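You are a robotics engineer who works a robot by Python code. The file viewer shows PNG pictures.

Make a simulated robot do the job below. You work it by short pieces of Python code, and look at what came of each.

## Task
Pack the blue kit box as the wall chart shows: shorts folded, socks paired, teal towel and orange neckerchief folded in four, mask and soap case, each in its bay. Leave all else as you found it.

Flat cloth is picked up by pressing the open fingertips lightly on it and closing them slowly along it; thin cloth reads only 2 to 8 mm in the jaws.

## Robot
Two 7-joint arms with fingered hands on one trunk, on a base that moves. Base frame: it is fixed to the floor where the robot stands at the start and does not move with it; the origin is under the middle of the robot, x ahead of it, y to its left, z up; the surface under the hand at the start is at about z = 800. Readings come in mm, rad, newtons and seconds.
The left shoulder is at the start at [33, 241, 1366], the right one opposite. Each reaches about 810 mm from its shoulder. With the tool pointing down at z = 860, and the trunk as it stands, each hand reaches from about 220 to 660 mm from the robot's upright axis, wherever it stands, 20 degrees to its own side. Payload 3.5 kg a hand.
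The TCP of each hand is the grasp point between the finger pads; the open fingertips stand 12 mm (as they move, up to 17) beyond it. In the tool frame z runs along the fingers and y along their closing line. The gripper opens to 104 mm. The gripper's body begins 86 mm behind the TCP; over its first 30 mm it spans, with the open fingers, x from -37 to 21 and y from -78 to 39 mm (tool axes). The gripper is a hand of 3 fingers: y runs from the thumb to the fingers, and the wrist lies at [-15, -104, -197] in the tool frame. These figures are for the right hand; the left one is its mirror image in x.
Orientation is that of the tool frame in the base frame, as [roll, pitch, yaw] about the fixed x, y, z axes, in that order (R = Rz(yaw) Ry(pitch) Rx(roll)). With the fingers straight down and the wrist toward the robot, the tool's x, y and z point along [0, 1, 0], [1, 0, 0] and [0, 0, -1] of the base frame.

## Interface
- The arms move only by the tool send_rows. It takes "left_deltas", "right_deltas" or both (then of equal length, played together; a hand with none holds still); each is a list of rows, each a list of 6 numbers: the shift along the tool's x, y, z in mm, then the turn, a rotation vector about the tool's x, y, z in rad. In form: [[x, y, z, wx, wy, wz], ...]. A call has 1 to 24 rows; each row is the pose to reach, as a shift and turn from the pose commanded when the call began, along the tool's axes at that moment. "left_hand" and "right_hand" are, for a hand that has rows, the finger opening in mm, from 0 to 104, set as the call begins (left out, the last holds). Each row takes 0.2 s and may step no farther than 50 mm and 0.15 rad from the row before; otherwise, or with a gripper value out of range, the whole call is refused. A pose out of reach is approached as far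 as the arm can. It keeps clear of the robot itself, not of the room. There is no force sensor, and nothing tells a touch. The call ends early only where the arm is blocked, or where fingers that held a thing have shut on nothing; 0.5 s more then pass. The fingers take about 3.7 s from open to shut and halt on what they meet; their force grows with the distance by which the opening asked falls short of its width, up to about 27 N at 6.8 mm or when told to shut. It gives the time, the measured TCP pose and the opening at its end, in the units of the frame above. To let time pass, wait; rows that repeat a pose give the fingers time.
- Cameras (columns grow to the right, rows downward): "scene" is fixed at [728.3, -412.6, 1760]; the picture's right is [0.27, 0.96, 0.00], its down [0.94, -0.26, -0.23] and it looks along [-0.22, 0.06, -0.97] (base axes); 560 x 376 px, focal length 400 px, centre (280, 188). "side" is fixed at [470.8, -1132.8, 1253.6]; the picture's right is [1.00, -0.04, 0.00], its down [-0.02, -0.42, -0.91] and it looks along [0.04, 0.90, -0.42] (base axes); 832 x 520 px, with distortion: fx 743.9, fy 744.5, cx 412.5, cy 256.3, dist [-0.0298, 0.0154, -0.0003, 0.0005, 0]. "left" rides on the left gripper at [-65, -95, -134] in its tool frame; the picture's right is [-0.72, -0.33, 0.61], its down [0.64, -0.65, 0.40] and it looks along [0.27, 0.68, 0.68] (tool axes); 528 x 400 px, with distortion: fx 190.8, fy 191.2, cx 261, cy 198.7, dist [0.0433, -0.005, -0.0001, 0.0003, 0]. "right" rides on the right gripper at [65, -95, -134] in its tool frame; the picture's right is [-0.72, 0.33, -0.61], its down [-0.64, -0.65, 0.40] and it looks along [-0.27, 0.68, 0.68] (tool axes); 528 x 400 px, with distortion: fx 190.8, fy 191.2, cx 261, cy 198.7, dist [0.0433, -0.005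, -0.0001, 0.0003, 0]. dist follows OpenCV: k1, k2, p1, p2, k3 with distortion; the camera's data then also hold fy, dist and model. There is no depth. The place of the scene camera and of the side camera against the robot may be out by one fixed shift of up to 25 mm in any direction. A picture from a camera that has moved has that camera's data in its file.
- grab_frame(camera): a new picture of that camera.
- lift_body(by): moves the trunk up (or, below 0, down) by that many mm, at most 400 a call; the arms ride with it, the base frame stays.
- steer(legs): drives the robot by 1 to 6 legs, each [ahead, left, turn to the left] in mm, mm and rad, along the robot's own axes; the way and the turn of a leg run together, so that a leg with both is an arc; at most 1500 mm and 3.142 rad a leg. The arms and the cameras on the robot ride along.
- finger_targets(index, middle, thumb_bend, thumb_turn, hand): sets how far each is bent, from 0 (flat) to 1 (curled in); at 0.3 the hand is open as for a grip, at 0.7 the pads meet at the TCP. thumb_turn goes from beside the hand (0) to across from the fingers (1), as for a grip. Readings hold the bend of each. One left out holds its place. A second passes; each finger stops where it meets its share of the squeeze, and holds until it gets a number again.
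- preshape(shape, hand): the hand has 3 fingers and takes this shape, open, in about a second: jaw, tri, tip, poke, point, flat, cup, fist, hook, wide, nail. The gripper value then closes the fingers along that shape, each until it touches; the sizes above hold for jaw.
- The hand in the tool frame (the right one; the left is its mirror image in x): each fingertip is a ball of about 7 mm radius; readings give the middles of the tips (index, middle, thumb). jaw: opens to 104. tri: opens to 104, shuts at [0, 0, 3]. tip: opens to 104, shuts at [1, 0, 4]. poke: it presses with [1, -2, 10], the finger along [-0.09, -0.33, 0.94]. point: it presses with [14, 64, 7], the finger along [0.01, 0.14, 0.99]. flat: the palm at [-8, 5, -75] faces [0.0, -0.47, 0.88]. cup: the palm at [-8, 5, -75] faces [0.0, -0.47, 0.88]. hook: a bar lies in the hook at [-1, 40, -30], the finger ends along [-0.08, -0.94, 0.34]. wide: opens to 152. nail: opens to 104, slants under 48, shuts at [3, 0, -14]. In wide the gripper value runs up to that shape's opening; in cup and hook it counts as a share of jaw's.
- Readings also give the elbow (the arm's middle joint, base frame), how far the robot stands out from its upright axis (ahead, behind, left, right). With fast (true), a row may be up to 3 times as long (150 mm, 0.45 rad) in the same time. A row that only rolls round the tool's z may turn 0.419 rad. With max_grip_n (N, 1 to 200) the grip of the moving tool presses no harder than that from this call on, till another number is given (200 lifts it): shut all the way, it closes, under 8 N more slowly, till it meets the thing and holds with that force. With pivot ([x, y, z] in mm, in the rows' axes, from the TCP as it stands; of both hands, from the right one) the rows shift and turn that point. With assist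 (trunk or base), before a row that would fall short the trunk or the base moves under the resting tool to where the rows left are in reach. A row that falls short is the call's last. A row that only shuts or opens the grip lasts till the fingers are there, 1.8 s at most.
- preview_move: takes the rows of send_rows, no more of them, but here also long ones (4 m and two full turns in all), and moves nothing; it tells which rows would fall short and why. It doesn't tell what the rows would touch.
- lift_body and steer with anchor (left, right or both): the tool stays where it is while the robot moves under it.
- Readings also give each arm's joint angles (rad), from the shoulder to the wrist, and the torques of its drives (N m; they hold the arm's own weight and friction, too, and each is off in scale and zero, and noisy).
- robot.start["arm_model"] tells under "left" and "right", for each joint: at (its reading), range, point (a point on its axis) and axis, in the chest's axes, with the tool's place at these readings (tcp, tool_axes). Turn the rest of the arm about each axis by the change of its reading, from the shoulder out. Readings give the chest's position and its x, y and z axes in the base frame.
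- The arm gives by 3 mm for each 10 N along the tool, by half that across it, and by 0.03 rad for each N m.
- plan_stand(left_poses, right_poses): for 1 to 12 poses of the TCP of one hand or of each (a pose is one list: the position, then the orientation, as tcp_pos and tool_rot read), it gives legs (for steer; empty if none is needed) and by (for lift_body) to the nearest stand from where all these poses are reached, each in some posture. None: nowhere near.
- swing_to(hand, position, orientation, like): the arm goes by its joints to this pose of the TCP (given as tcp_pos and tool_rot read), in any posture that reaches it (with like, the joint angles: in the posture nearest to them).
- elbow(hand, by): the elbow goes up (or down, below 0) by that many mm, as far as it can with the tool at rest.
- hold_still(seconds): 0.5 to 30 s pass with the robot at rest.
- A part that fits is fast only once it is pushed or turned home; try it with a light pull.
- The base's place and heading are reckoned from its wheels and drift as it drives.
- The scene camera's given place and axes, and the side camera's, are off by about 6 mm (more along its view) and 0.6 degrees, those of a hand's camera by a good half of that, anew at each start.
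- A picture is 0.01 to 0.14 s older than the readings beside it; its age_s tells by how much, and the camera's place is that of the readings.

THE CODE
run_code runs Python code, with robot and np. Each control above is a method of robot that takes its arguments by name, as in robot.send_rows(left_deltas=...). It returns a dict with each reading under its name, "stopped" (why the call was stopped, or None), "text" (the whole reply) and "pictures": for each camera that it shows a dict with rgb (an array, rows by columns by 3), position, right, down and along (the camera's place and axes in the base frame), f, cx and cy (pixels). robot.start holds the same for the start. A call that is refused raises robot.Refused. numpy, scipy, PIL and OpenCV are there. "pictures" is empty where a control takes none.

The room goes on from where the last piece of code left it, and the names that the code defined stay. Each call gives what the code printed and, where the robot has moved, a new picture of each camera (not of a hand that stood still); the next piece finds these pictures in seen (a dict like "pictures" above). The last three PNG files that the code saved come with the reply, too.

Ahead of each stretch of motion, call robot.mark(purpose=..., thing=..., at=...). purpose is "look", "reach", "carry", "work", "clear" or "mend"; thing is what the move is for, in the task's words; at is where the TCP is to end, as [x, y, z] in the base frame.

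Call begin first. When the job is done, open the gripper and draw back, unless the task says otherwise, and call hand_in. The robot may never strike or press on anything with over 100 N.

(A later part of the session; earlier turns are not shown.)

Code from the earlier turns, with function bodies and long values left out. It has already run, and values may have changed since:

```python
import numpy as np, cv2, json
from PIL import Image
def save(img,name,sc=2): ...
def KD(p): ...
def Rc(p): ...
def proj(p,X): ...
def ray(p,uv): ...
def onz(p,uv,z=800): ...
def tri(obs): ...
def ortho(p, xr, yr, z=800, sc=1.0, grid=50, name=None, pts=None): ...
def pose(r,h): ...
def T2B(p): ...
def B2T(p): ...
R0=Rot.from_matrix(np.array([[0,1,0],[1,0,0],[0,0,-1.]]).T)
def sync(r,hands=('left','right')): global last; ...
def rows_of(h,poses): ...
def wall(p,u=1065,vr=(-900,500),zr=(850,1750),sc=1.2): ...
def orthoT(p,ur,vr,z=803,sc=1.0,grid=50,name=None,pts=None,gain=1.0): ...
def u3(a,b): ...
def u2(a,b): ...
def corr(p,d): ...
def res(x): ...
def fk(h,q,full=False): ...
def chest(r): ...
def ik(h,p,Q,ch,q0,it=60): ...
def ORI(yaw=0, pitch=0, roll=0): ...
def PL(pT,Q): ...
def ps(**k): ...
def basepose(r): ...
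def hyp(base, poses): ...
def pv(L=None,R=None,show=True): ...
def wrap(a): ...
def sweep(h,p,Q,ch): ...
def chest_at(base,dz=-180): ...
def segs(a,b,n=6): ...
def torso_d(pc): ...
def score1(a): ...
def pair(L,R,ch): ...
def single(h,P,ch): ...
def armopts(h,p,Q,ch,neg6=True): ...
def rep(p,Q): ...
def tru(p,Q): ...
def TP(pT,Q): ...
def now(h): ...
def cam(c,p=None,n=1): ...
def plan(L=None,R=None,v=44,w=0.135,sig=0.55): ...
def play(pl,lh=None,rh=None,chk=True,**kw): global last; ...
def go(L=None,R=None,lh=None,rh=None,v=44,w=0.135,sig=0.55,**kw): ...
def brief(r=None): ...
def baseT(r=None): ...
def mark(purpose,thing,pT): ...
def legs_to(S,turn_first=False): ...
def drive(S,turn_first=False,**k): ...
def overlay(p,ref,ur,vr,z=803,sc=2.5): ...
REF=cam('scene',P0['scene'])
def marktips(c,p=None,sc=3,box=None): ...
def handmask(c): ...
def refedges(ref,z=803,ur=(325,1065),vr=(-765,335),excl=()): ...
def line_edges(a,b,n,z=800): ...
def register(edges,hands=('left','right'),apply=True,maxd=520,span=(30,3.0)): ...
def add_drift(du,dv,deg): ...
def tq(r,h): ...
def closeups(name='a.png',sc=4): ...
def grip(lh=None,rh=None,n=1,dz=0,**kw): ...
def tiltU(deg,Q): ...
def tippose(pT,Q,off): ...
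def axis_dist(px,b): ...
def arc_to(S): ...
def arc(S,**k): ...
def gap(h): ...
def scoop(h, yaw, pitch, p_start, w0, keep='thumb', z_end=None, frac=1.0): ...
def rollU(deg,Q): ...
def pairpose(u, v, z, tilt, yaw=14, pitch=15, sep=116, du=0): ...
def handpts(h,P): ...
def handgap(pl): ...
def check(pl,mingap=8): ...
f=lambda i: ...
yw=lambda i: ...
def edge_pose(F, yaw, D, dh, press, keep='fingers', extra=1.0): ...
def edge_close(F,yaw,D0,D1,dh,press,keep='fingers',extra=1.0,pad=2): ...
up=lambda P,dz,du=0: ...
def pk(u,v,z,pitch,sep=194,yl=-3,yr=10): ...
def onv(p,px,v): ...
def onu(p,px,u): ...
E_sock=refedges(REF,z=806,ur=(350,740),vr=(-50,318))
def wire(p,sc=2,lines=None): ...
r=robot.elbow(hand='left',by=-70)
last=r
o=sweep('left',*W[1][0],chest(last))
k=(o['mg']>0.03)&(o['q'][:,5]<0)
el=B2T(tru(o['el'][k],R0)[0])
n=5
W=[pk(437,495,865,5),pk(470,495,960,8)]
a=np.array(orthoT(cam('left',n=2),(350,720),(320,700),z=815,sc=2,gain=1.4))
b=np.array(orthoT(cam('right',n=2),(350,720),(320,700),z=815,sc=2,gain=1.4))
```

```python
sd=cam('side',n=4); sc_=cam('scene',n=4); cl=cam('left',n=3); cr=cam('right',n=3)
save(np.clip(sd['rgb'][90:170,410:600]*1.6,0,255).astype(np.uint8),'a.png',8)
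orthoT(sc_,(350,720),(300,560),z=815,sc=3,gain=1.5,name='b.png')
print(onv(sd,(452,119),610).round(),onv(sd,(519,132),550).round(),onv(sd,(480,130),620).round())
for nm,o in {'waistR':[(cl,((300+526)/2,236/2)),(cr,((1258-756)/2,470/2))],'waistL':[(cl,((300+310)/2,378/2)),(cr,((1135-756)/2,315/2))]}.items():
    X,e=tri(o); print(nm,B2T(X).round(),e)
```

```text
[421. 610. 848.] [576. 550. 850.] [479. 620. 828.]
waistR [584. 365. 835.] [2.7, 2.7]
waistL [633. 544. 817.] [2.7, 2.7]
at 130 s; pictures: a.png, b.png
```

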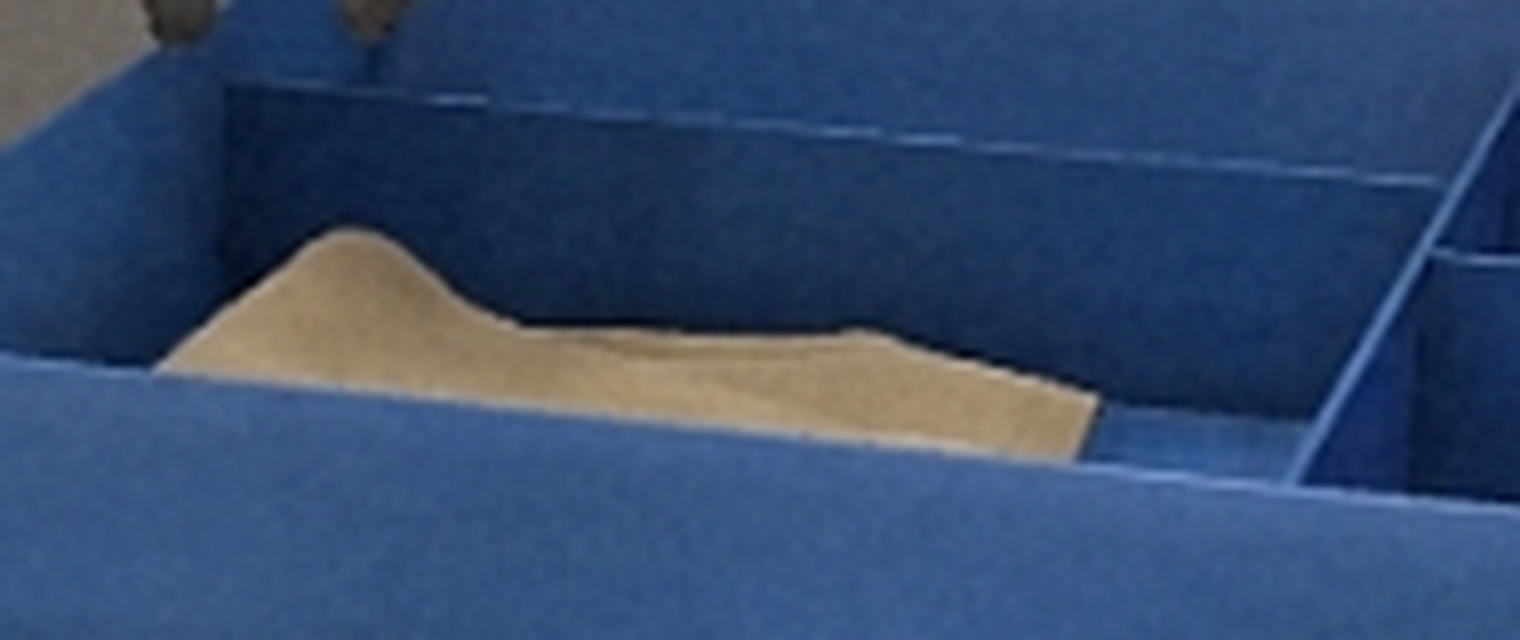

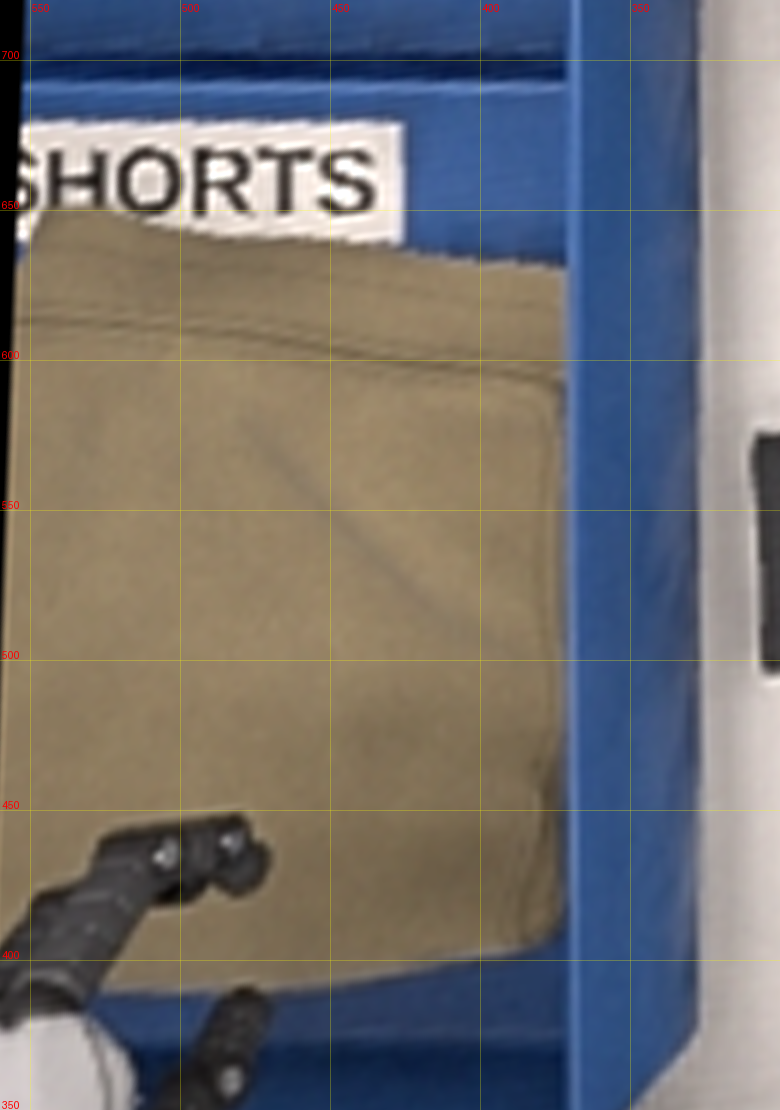

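```python
W=[pk(440,500,890,-4,sep=200),pk(424,500,850,-7,sep=204),pk(420,500,826,-7,sep=204)]
mark('work','shorts',[420,500,826])
pl=plan([w[0] for w in W],[w[1] for w in W],v=[32,22,12],sig=0.45)
for h in pl: pl[h]+=[pl[h][-1]]*2
play(pl,lh=14,rh=14); brief()
mark('clear','shorts',[480,495,970])
W=[pk(428,500,870,-5,sep=204),pk(480,490,975,8)]
go([w[0] for w in W],[w[1] for w in W],v=[26,38],lh=14,rh=14); brief()
sd=cam('side',n=4)
save(np.clip(sd['rgb'][90:170,410:600]*1.6,0,255).astype(np.uint8),'a.png',8)
a=np.array(orthoT(cam('left',n=2),(350,720),(320,700),z=815,sc=2,gain=1.4)); b=np.array(orthoT(cam('right',n=2),(350,720),(320,700),z=815,sc=2,gain=1.4)); Image.fromarray(np.hstack([a,b])).save('b.png')
orthoT(cam('scene',n=3),(320,960),(-120,360),z=806,sc=2,gain=1.3,name='c.png')
```

```text
t 132.5 stopped None
  left T [420.3 602.  827.4] w 13.1 err [0.3 0.  1.4] 0.004 tipz [814.4 814.5 818.9] q [ 0.25  0.63 -0.63  1.86  0.41 -1.11  0.4 ] elbow [  78.  718. 1050.]
  right T [420.  398.1 827. ] w 14.1 err [-0.   0.1  1. ] 0.004 tipz [814.3 814.4 818.5] q [ 0.55  0.18 -1.29  1.71  0.   -1.57  1.37] elbow [ 329.   90. 1032.]
  base [ 77.2 298.9  14.8] chest z 1296.5
t 134.4 stopped None
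  left T [479.7 587.2 975.2] w 13.4 err [-0.3  0.2  0.2] 0.0 tipz [965.8 965.7 962.8] q [ 0.39  0.63 -0.54  2.13  0.42 -1.27  0.47] elbow [ 114.  728. 1064.]
  right T [480.4 392.5 975.5] w 13.8 err [ 0.4 -0.5  0.5] 0.003 tipz [966.3 966.5 963.1] q [ 0.75  0.22 -1.23  2.02 -0.04 -1.84  1.29] elbow [ 380.   89. 1069.]
  base [ 77.2 298.9  14.8] chest z 1296.7
at 134 s; pictures: scene, right, left, side, a.png, b.png, c.png
```

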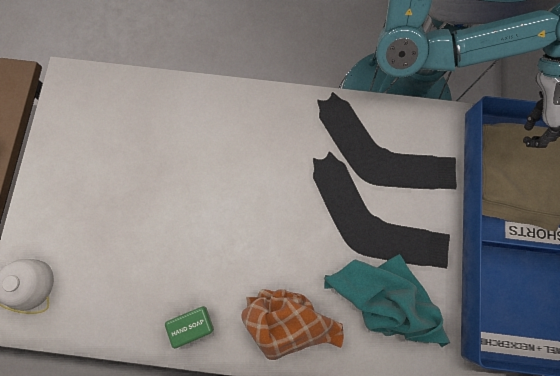

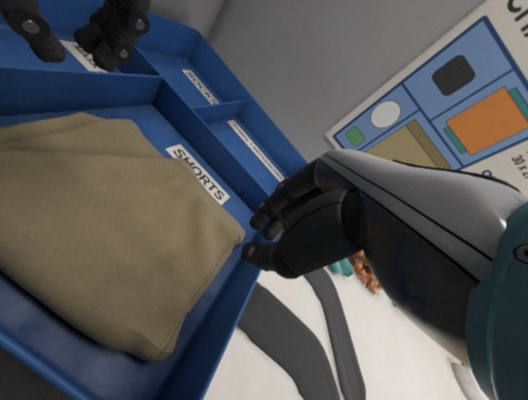

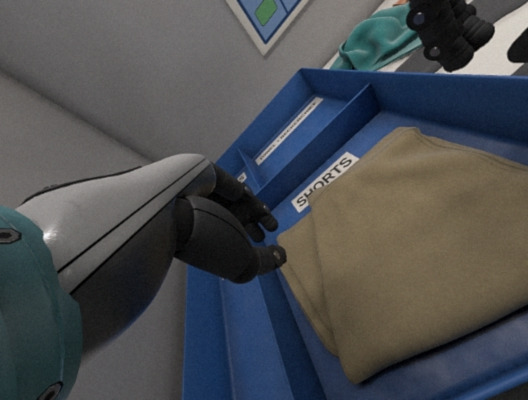

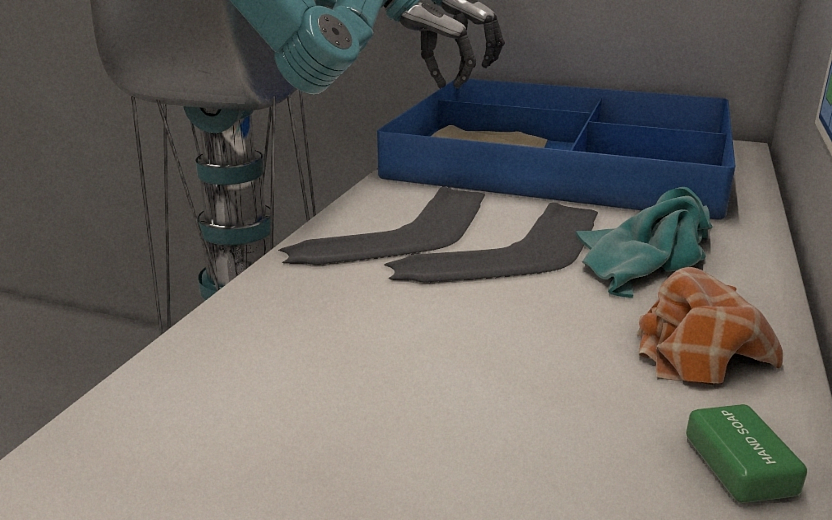

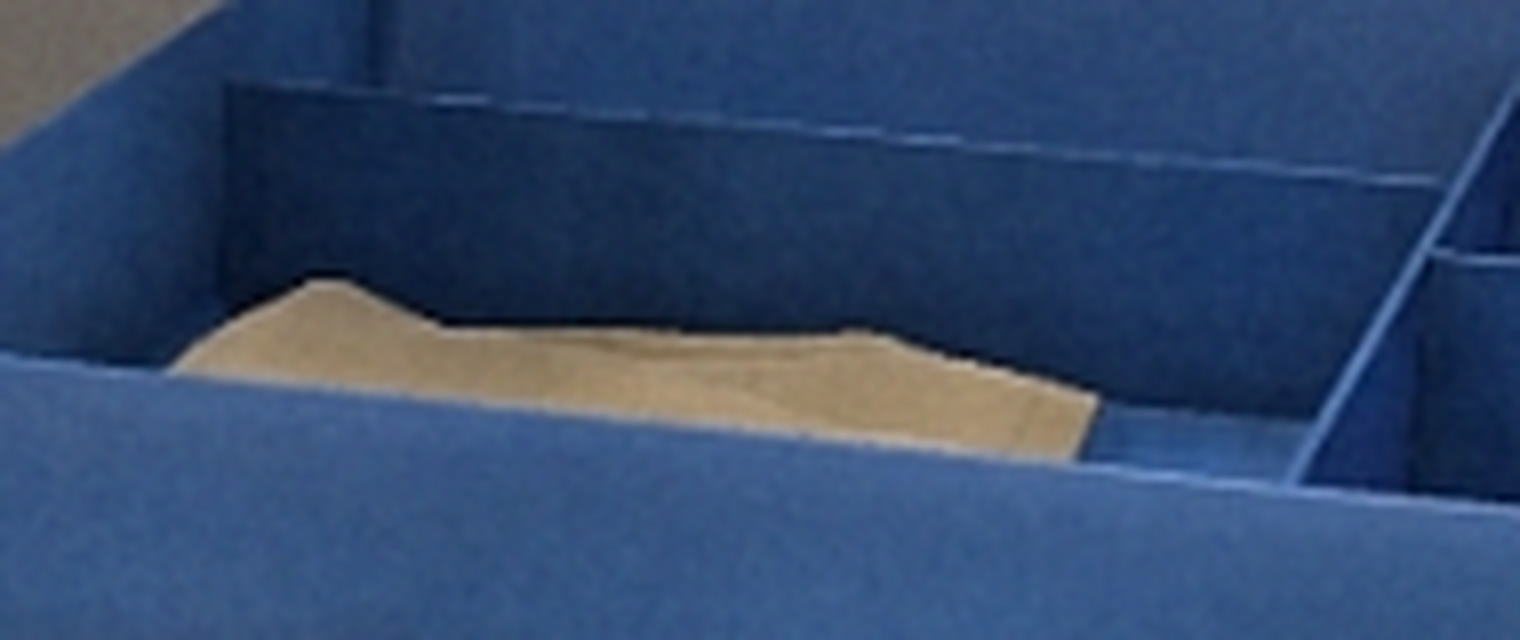

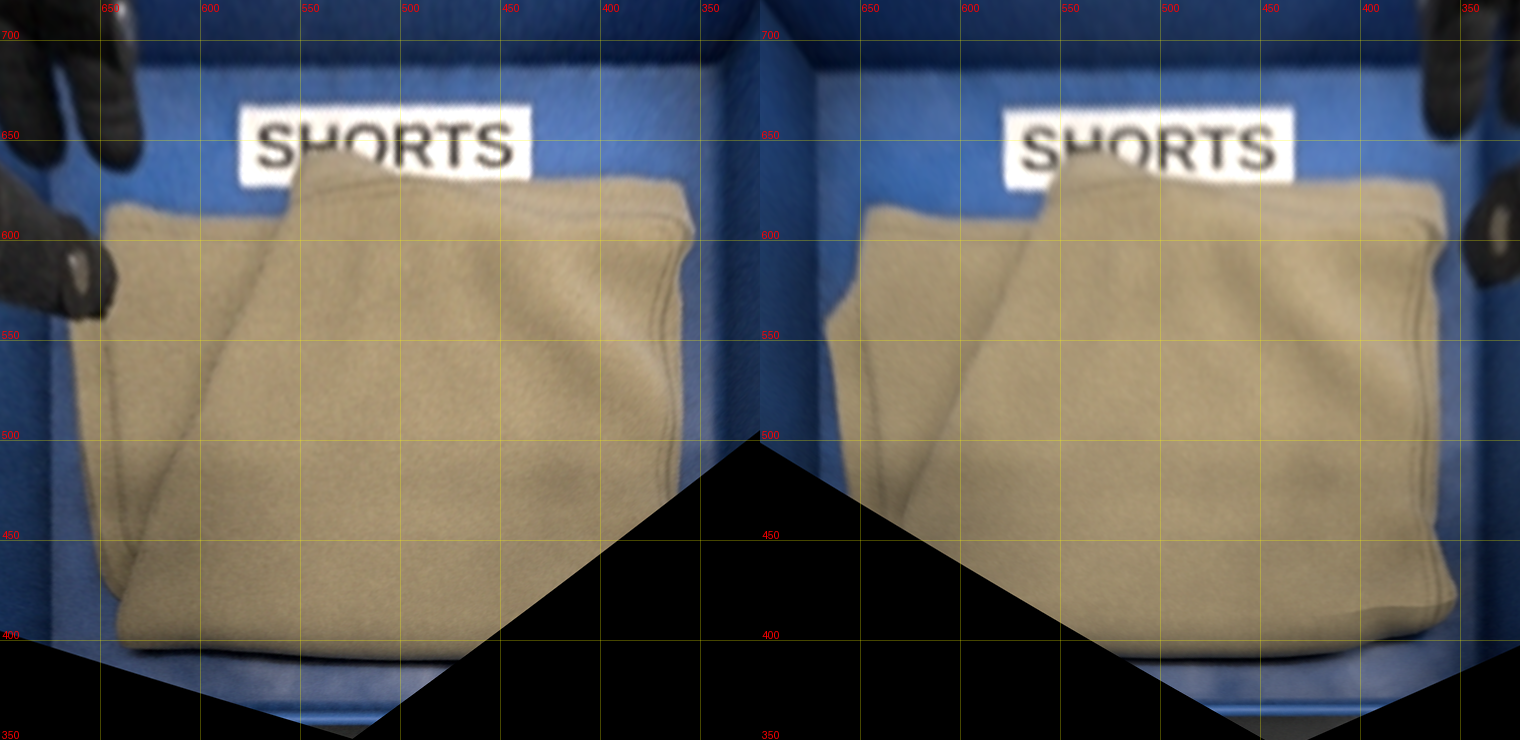

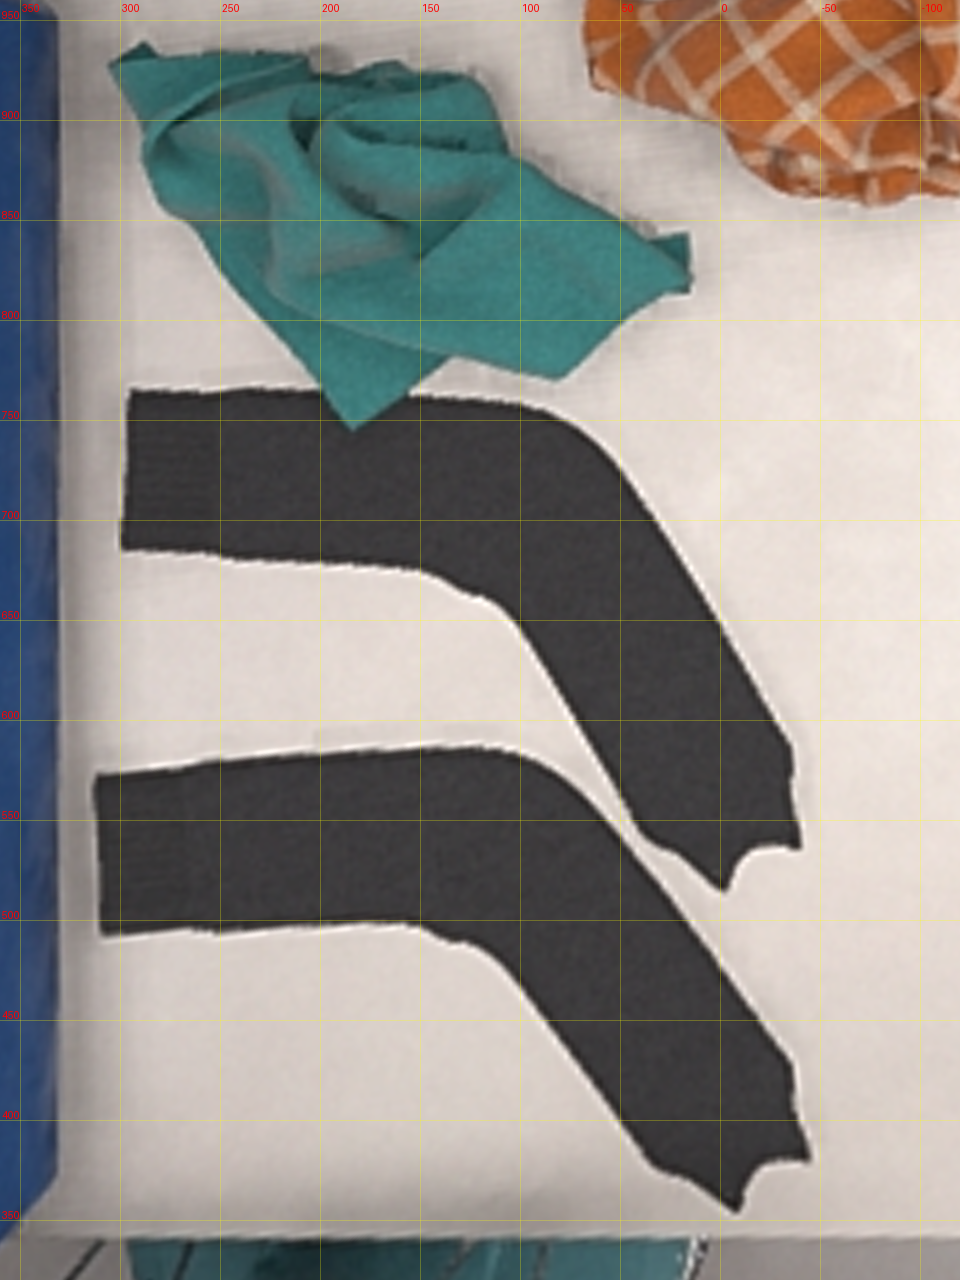

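```python
def sockmask(p,z=805,ur=(335,790),vr=(-70,325),sc=1):
    b=np.array(orthoT(p,ur,vr,z,sc,grid=0)).astype(float); return (b.max(2)<70)&(np.abs(b[...,1]-b[...,0])<14)&(b[...,2]-b[...,0]<14)
A2=np.array([(765,295),(686,300),(514,-2),(535,-41),(675,150),(757,100),(650,103)],float)
A1=np.array([(573,313),(492,310),(353,-9),(379,-45),(498,152),(584,110),(478,103)],float)
def procr(A,B):
    a=A-A.mean(0);b=B-B.mean(0); th=np.arctan2((a[:,0]*b[:,1]-a[:,1]*b[:,0]).sum(),(a*b).sum()); M=np.array([[np.cos(th),-np.sin(th)],[np.sin(th),np.cos(th)]])
    return (lambda x:(np.array(x)-A.mean(0))@M.T+B.mean(0)),np.degrees(th)
f21,th21=procr(A2,A1); print(th21,(f21(A2)-A1).round(),f21([724,250]),f21([553,-5]))
res_=[]
for dz in(-70,-130):
 for bu in(60,100,130):
  for bv in(40,100,160,220):
   for hd in(-35,-20,-5):
    ch=chest_at((bu,bv,hd),dz)
    a=pair(TP([724,250,812],ORI(-4)),TP([548,-8,812],ORI(32,10)),ch)[0]
    b=pair(TP([533,263,818],ORI(2)),TP([390,-10,818],ORI(38,20)),ch)[0]
    c=[single('right',TP(p,ORI(y,t)),ch)[0] for p,y,t in[([375,-25,812],38,5),([470,50,840],38,-40),([430,20,815],38,25),([530,130,850],60,-40),([520,90,820],80,25),([535,230,860],90,-40)]]
    res_.append((round(min(a,b,min(c))),round(min(a,b)),dz,bu,bv,hd,round(a),round(b),c))
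res_.sort(key=lambda t:(-t[0],-t[1])); 
for t in res_[:8]: print(t)
res_.sort(key=lambda t:-t[1]); 
for t in res_[:6]: print(t)
```

```text
5.674430291344978 [[ 0. -4.]
 [ 2. -4.]
 [-0. -2.]
 [-2. -3.]
 [-0.  4.]
 [ 0.  4.]
 [-0.  4.]] [536.72407978 260.41612895] [391.77531092 -10.24205845]
(40, 58, -130, 100, 220, -5, 98, 58, [41, 128, 60, 92, 65, 40])
(37, 80, -70, 130, 220, -5, 93, 80, [78, 124, 60, 88, 65, 37])
(31, 50, -130, 130, 220, -5, 98, 50, [31, 128, 60, 98, 65, 51])
(18, 42, -70, 100, 220, -5, 42, 108, [89, 120, 60, 81, 65, 18])
(14, 58, -130, 60, 220, -5, 58, 73, [59, 122, 60, 82, 65, 14])
(-999, 98, -70, 60, 160, -20, 98, 111, [102, 26, 60, -999, -999, -999])
(-999, 98, -70, 60, 220, -20, 98, 125, [109, 63, 60, -999, -999, -999])
(-999, 98, -70, 100, 220, -20, 98, 115, [109, 80, 60, -999, 62, -999])
(-999, 98, -70, 60, 160, -20, 98, 111, [102, 26, 60, -999, -999, -999])
(-999, 98, -70, 60, 220, -20, 98, 125, [109, 63, 60, -999, -999, -999])
(-999, 98, -70, 100, 220, -20, 98, 115, [109, 80, 60, -999, 62, -999])
(-999, 93, -130, 60, 220, -20, 98, 93, [95, 79, 60, -999, 65, -999])
(-999, 91, -70, 100, 160, -20, 98, 91, [81, 60, 60, -999, 65, -999])
(-999, 91, -70, 100, 160, -5, 91, 98, [81, 103, 60, 51, 65, -999])
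at 134 s; pictures: none, as the robot has not moved
```

```python
S4=(120,230,-5)
mark('reach','socks',[720,250,900])
arc(S4)
FR=[573,8,811.8]
r0=edge_pose(FR,32,54,4.5,3.0); l0=TP([724,248,812],ORI(-3,1))
go([TP([640,330,960],ORI(-8,8)),TP([715,248,890],ORI(-3,1))],[TP([560,100,950],ORI(15,8)),up(r0,75,-5)],lh=44,rh=40); brief()
register([E_sock],span=(15,2))
a=overlay(cam('left'),REF,(460,800),(-80,340),z=805,sc=2); b=overlay(cam('right'),REF,(460,800),(-80,340),z=805,sc=2)
Image.fromarray(np.hstack([a,b])).save('a.png')
```

```text
t 138.4 stopped None
  left T [714.7 247.7 890.1] w 41.3 err [-0.3 -0.3  0.1] 0.003 tipz [879.9 879.3 879.6] q [ 0.77  0.06 -0.75  1.17  0.07 -1.17  0.75] elbow [ 391.  446. 1080.]
  right T [544.6  -6.9 885.3] w 38.7 err [-0.3 -0.4  0.4] 0.006 tipz [877.1 876.9 871.8] q [ 0.78  1.   -1.28  1.89  0.66 -0.59  0.48] elbow [ 250. -263. 1160.]
  base [115.9 229.7  -4.5] chest z 1297.1
drift du,dv,deg [4.8 4.7] -0.97 score 0.77 [131, 707]
at 138 s; pictures: scene, right, left, side, a.png
```

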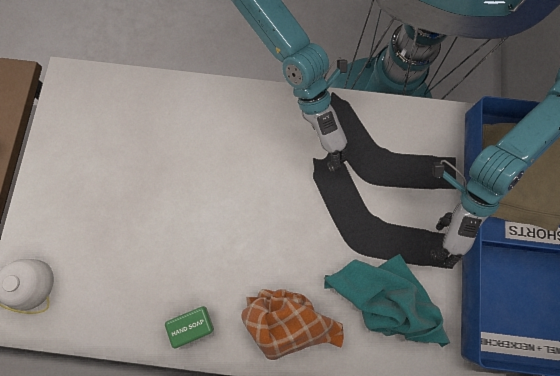

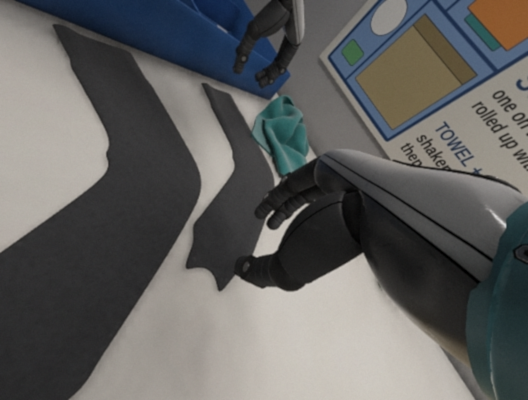

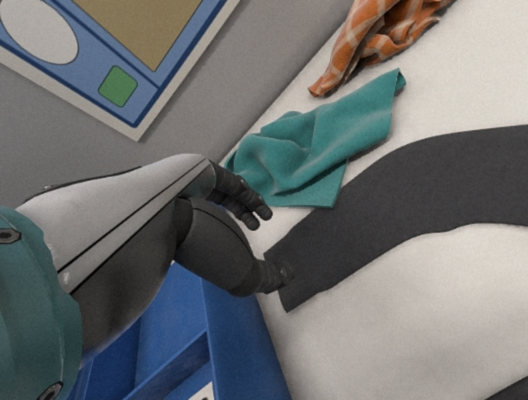

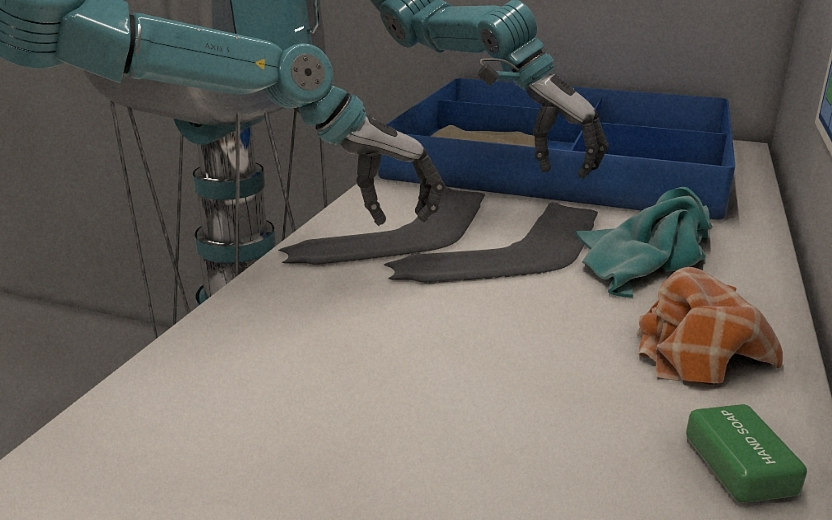

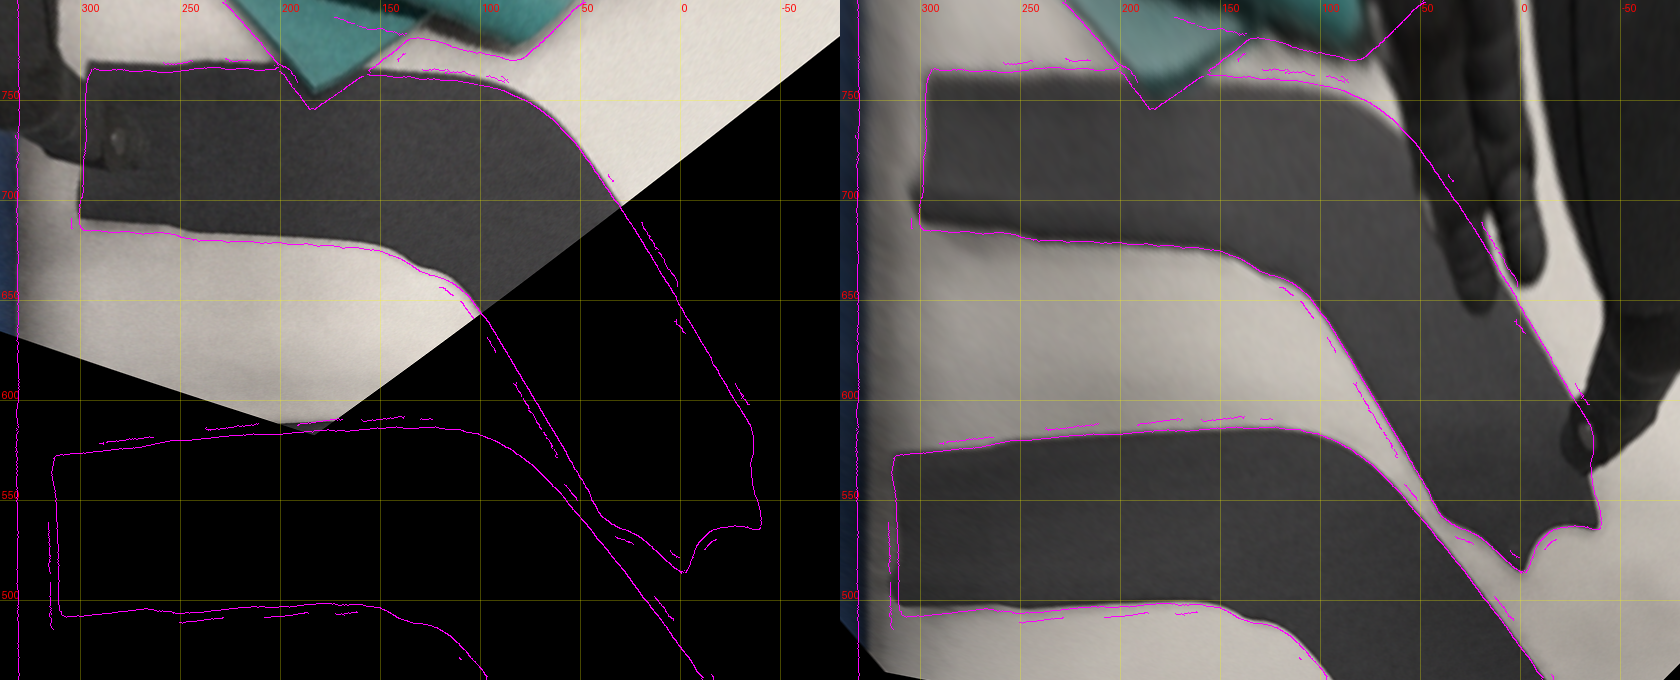

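```python
r0=edge_pose(FR,32,54,4.5,3.0); l0=TP([726,248,812],ORI(-3,1))
mark('reach','socks',[726,248,812])
go([up(l0,25),l0],[up(r0,25),r0],v=[30,12],sig=0.45); brief()
```

```text
t 139.9 stopped None
  left T [725.4 247.7 813.3] w 41.6 err [-0.6 -0.3  1.3] 0.004 tipz [803.1 802.5 802.5] q [ 0.77 -0.02 -0.76  0.82 -0.   -0.88  0.8 ] elbow [ 396.  423. 1081.]
  right T [550.6  -6.2 814.8] w 39.7 err [0.7 0.2 4.9] 0.002 tipz [806.5 806.2 801.7] q [ 0.71  0.87 -1.32  1.65  0.64 -0.43  0.4 ] elbow [ 256. -235. 1129.]
  base [120.7 234.4  -5.5] chest z 1297.4
at 140 s; pictures: scene, right, left, side
```

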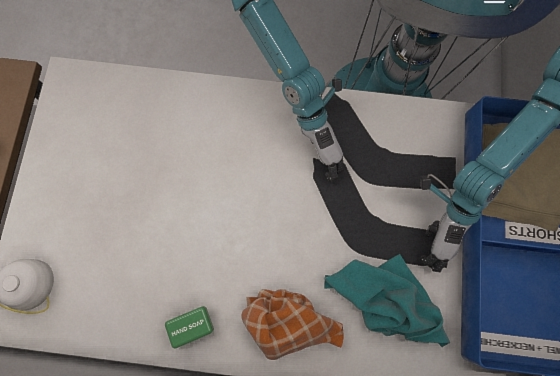

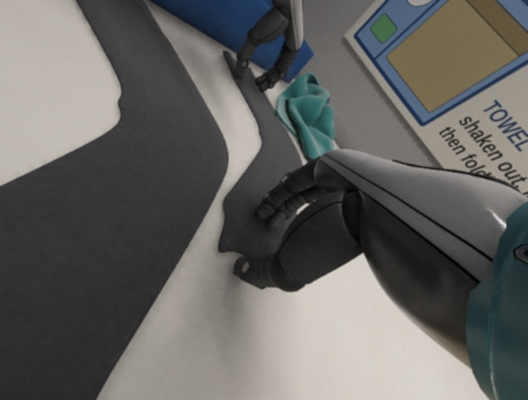

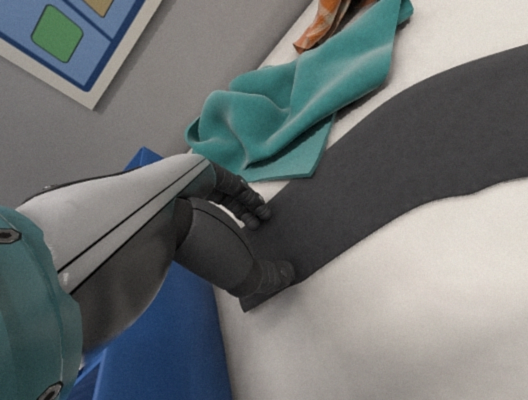

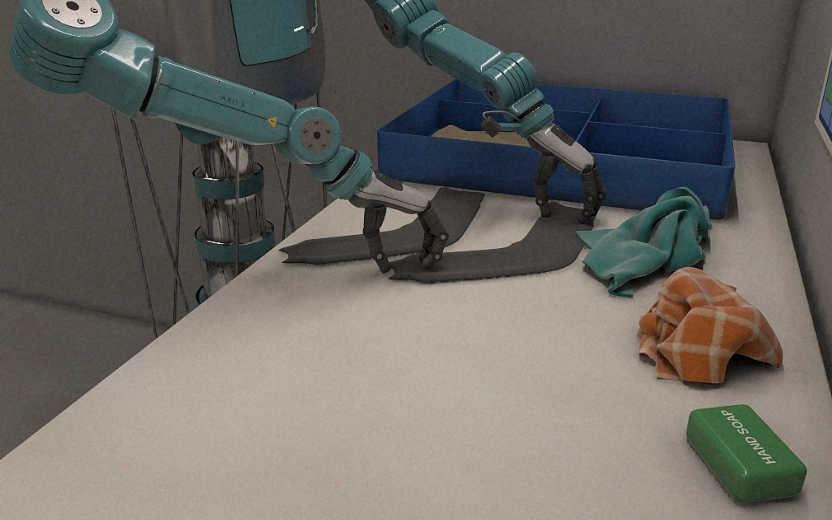

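```python
FR=[573,8,810.3]
r0=edge_pose(FR,32,54,1.5,3.0); l0=TP([726,248,809.5],ORI(-3,1))
mark('work','socks',[565,3,811])
R_=[r0]+edge_close(FR,32,54,17,1.8,3.0)
play({'left':[l0]*len(R_),'right':R_},lh=0,rh=0); brief(); print(gap('left'),gap('right'))
closeups()
```

```text
t 142.3 stopped None
  left T [727.  247.  813.8] w 0.0 err [ 1.  -1.   4.3] 0.006 tipz [803.  802.3 802.6] q [ 0.78 -0.02 -0.76  0.81  0.   -0.87  0.8 ] elbow [ 397.  421. 1082.]
  right T [565.7   3.5 813.9] w 0.0 err [0.2 0.2 3.9] 0.006 tipz [803.5 803.8 802.2] q [ 0.73  0.83 -1.32  1.6   0.65 -0.42  0.39] elbow [ 266. -225. 1123.]
  base [120.7 234.4  -5.5] chest z 1297.2
[ 3.1  4.8 15.6 17.1] [-0.2  0.7 12.7 10. ]
at 143 s; pictures: scene, right, left, side, a.png
```

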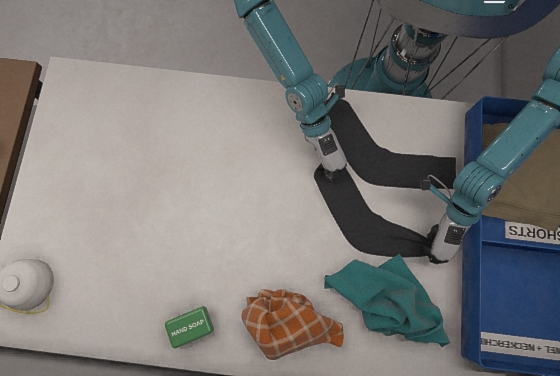

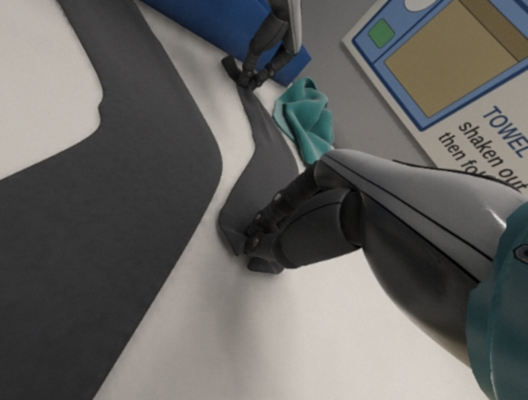

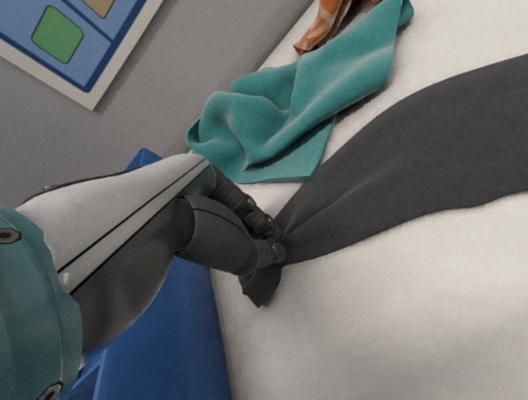

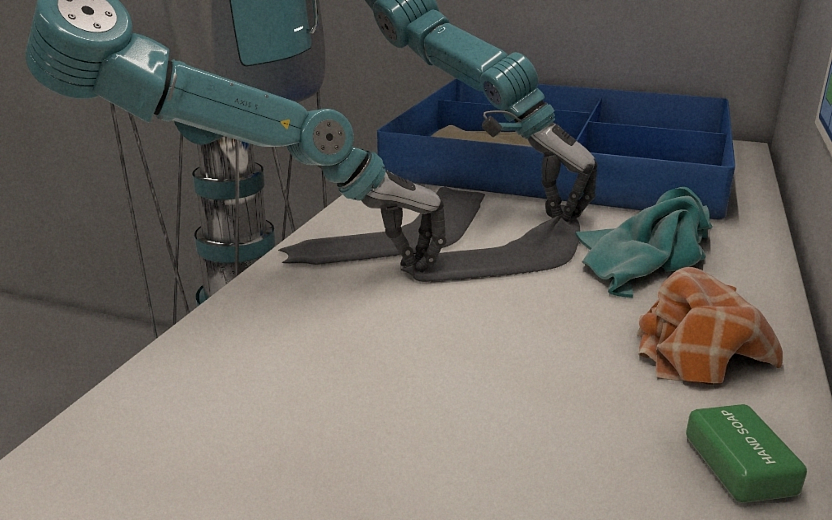

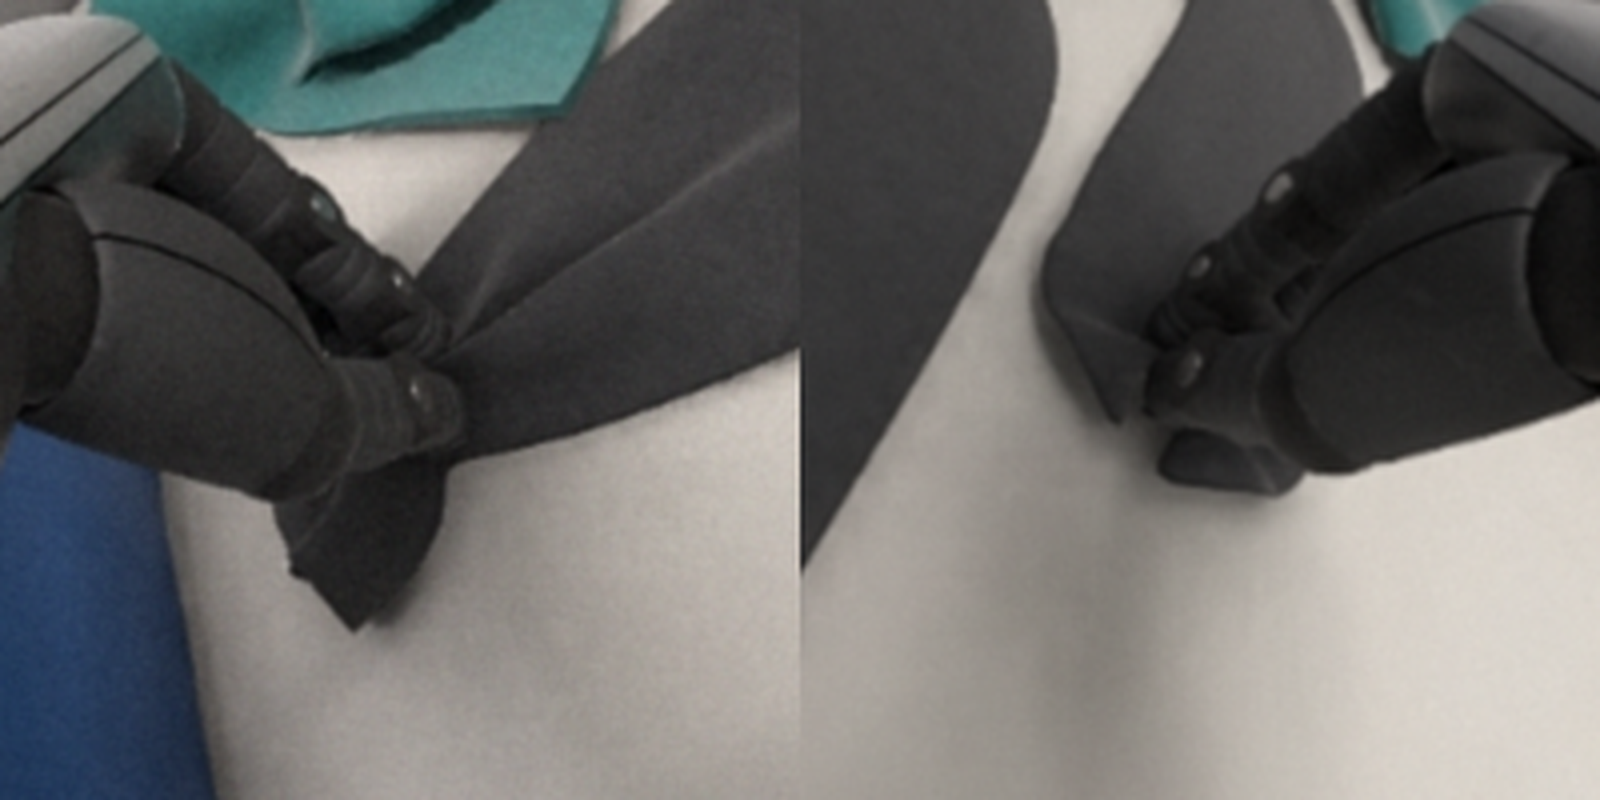

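```python
mark('carry','socks',[600,256,935])
go([TP([712,248,824],ORI(-3,1)),TP([690,250,900],ORI(-2,1)),TP([625,255,935],ORI(0,1))],[TP([552,2,824],ORI(32,7)),TP([532,2,900],ORI(33,8)),TP([478,2,935],ORI(35,8))],v=[12,28,30],sig=0.45); brief(); print(gap('left'),gap('right'))
save(np.clip(cam('side',n=3)['rgb'][60:330,250:700]*1.5,0,255).astype(np.uint8),'a.png',3.5)
```

```text
t 144.6 stopped None
  left T [625.2 255.2 934.5] w 0.0 err [ 0.2  0.2 -0.5] 0.005 tipz [923.6 923.1 923.3] q [ 0.58  0.16 -0.77  1.74 -0.04 -1.56  0.85] elbow [ 355.  481. 1043.]
  right T [478.1   1.8 934.9] w 0.0 err [ 0.1 -0.2 -0.1] 0.005 tipz [924.5 924.8 923. ] q [ 0.69  1.2  -1.22  2.23  0.57 -0.63  0.58] elbow [ 202. -289. 1192.]
  base [120.8 234.4  -5.5] chest z 1296.9
[ 3.1  4.8 15.6 17.1] [-0.2  0.7 12.7 10. ]
at 146 s; pictures: scene, right, left, side, a.png
```

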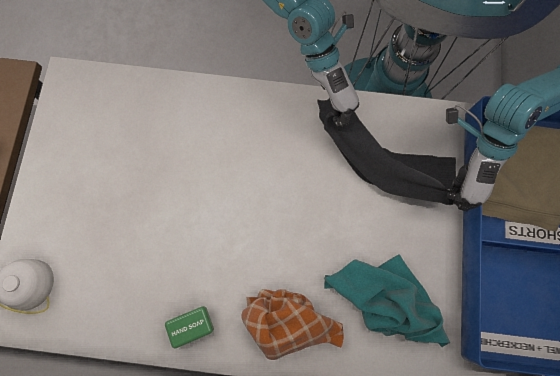

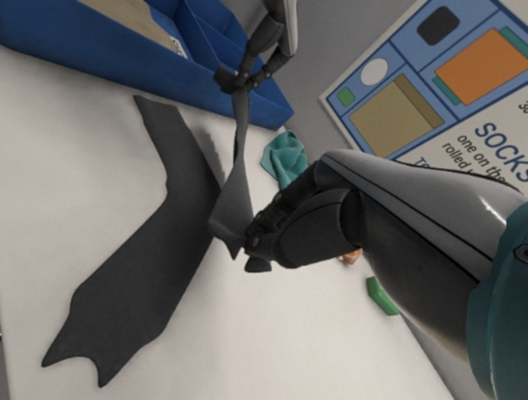

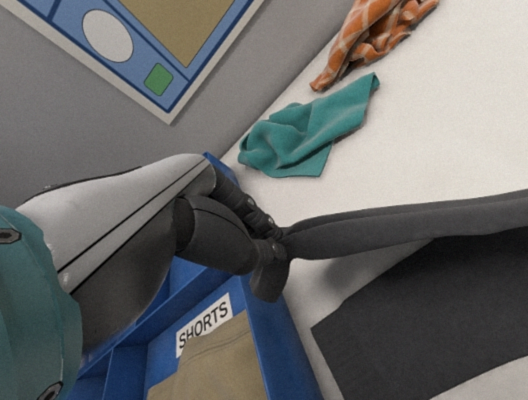

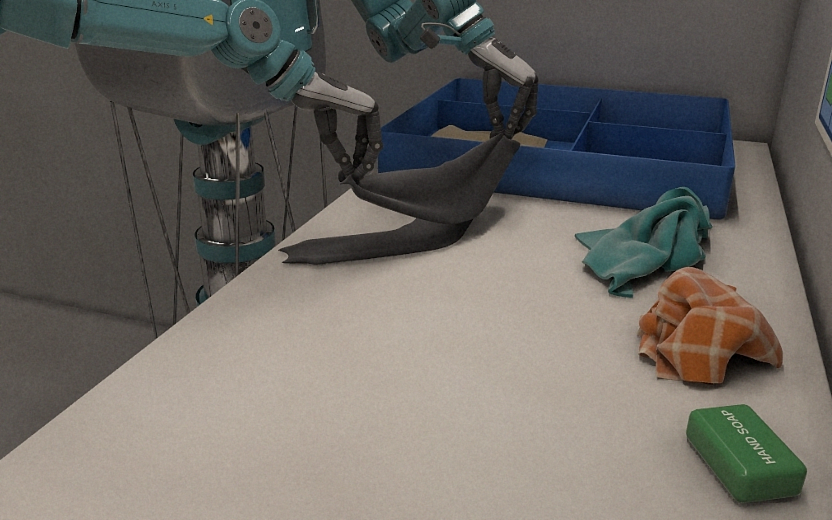

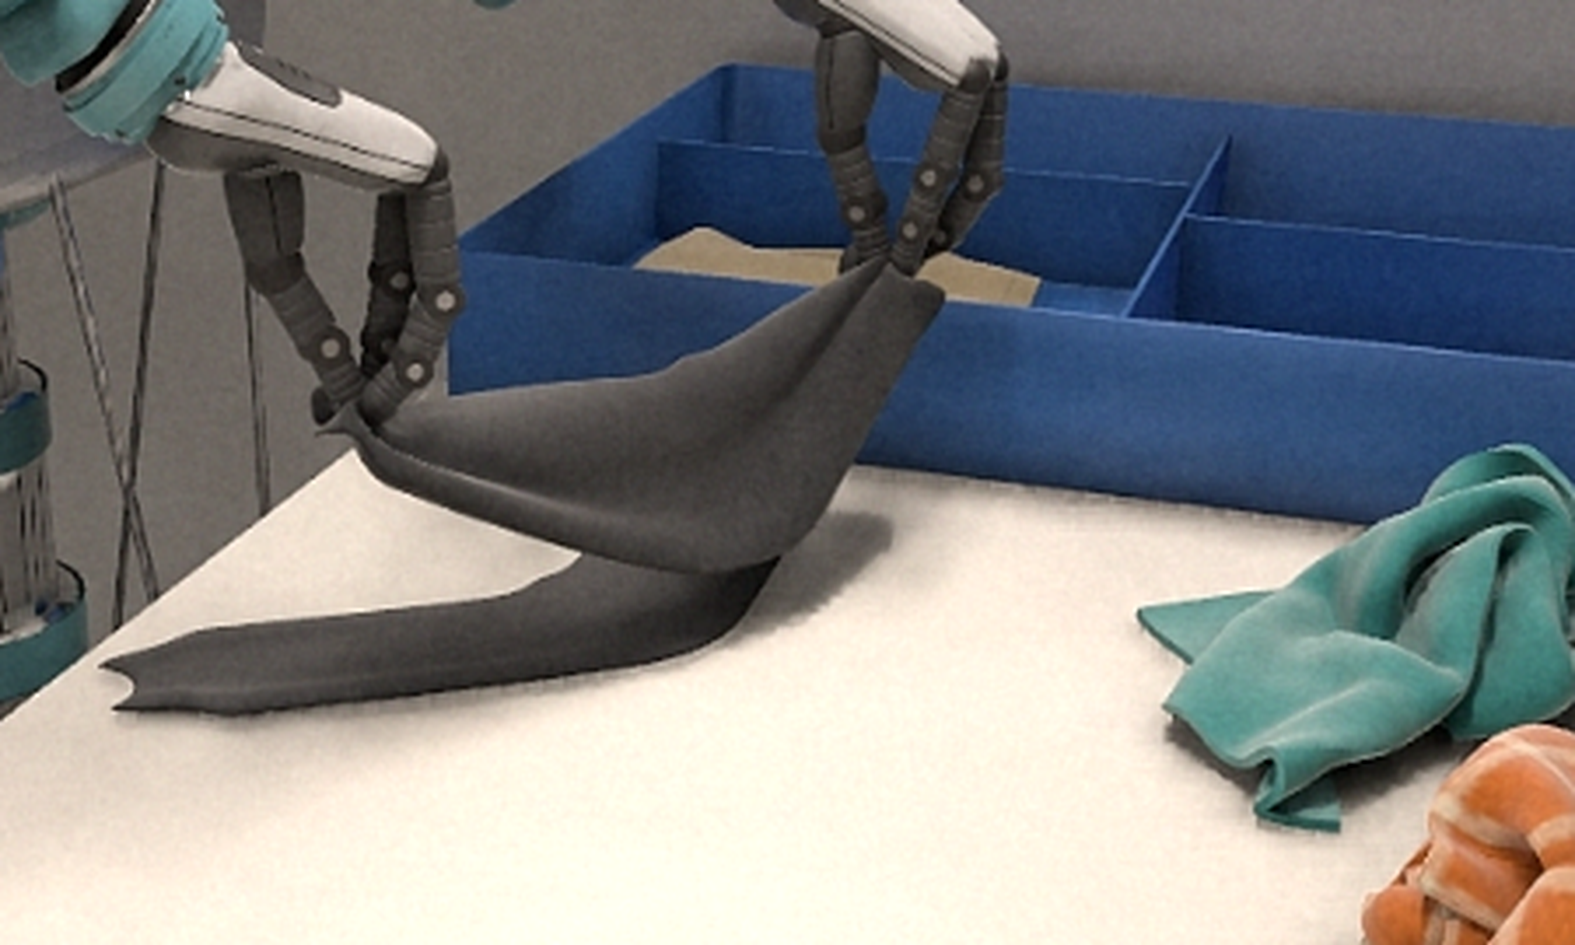

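```python
tl=f21([727,247]); tr=f21([565.5,3.5]); print(tl,tr)
mark('carry','socks',[tr[0],tr[1],817])
go([TP([618,256,902],ORI(1,1)),TP([575,258,872],ORI(2,1)),TP([tl[0],tl[1]+2,818],ORI(2.5,1))],[TP([472,1,902],ORI(36,8)),TP([435,0,872],ORI(37,10)),TP([tr[0],tr[1],817],ORI(37.5,12))],v=[20,22,16],sig=0.45); brief()
a=overlay(cam('scene',n=3),REF,(330,640),(-80,340),z=805,sc=3); Image.fromarray(np.clip(a*1.4,0,255).astype(np.uint8)).save('a.png')
save(np.clip(cam('side',n=3)['rgb'][100:300,230:560]*1.5,0,255).astype(np.uint8),'b.png',4.5)
```

```text
[540.00600617 257.72745658] [403.37361516  -0.54776431]
t 149.7 stopped None
  left T [540.9 259.4 819. ] w 0.0 err [ 0.9 -0.3  1. ] 0.003 tipz [808.2 808.1 807.8] q [ 0.29  0.21 -0.9   1.72 -0.27 -1.36  1.08] elbow [ 275.  502. 1007.]
  right T [403.4  -0.6 817.7] w 0.0 err [ 0.  -0.1  0.7] 0.005 tipz [807.6 807.7 805.2] q [ 0.12  1.12 -1.04  2.03 -0.07 -0.3   0.82] elbow [ 140. -271. 1142.]
  base [120.8 234.4  -5.5] chest z 1297.1
at 150 s; pictures: scene, right, left, side, a.png, b.png
```

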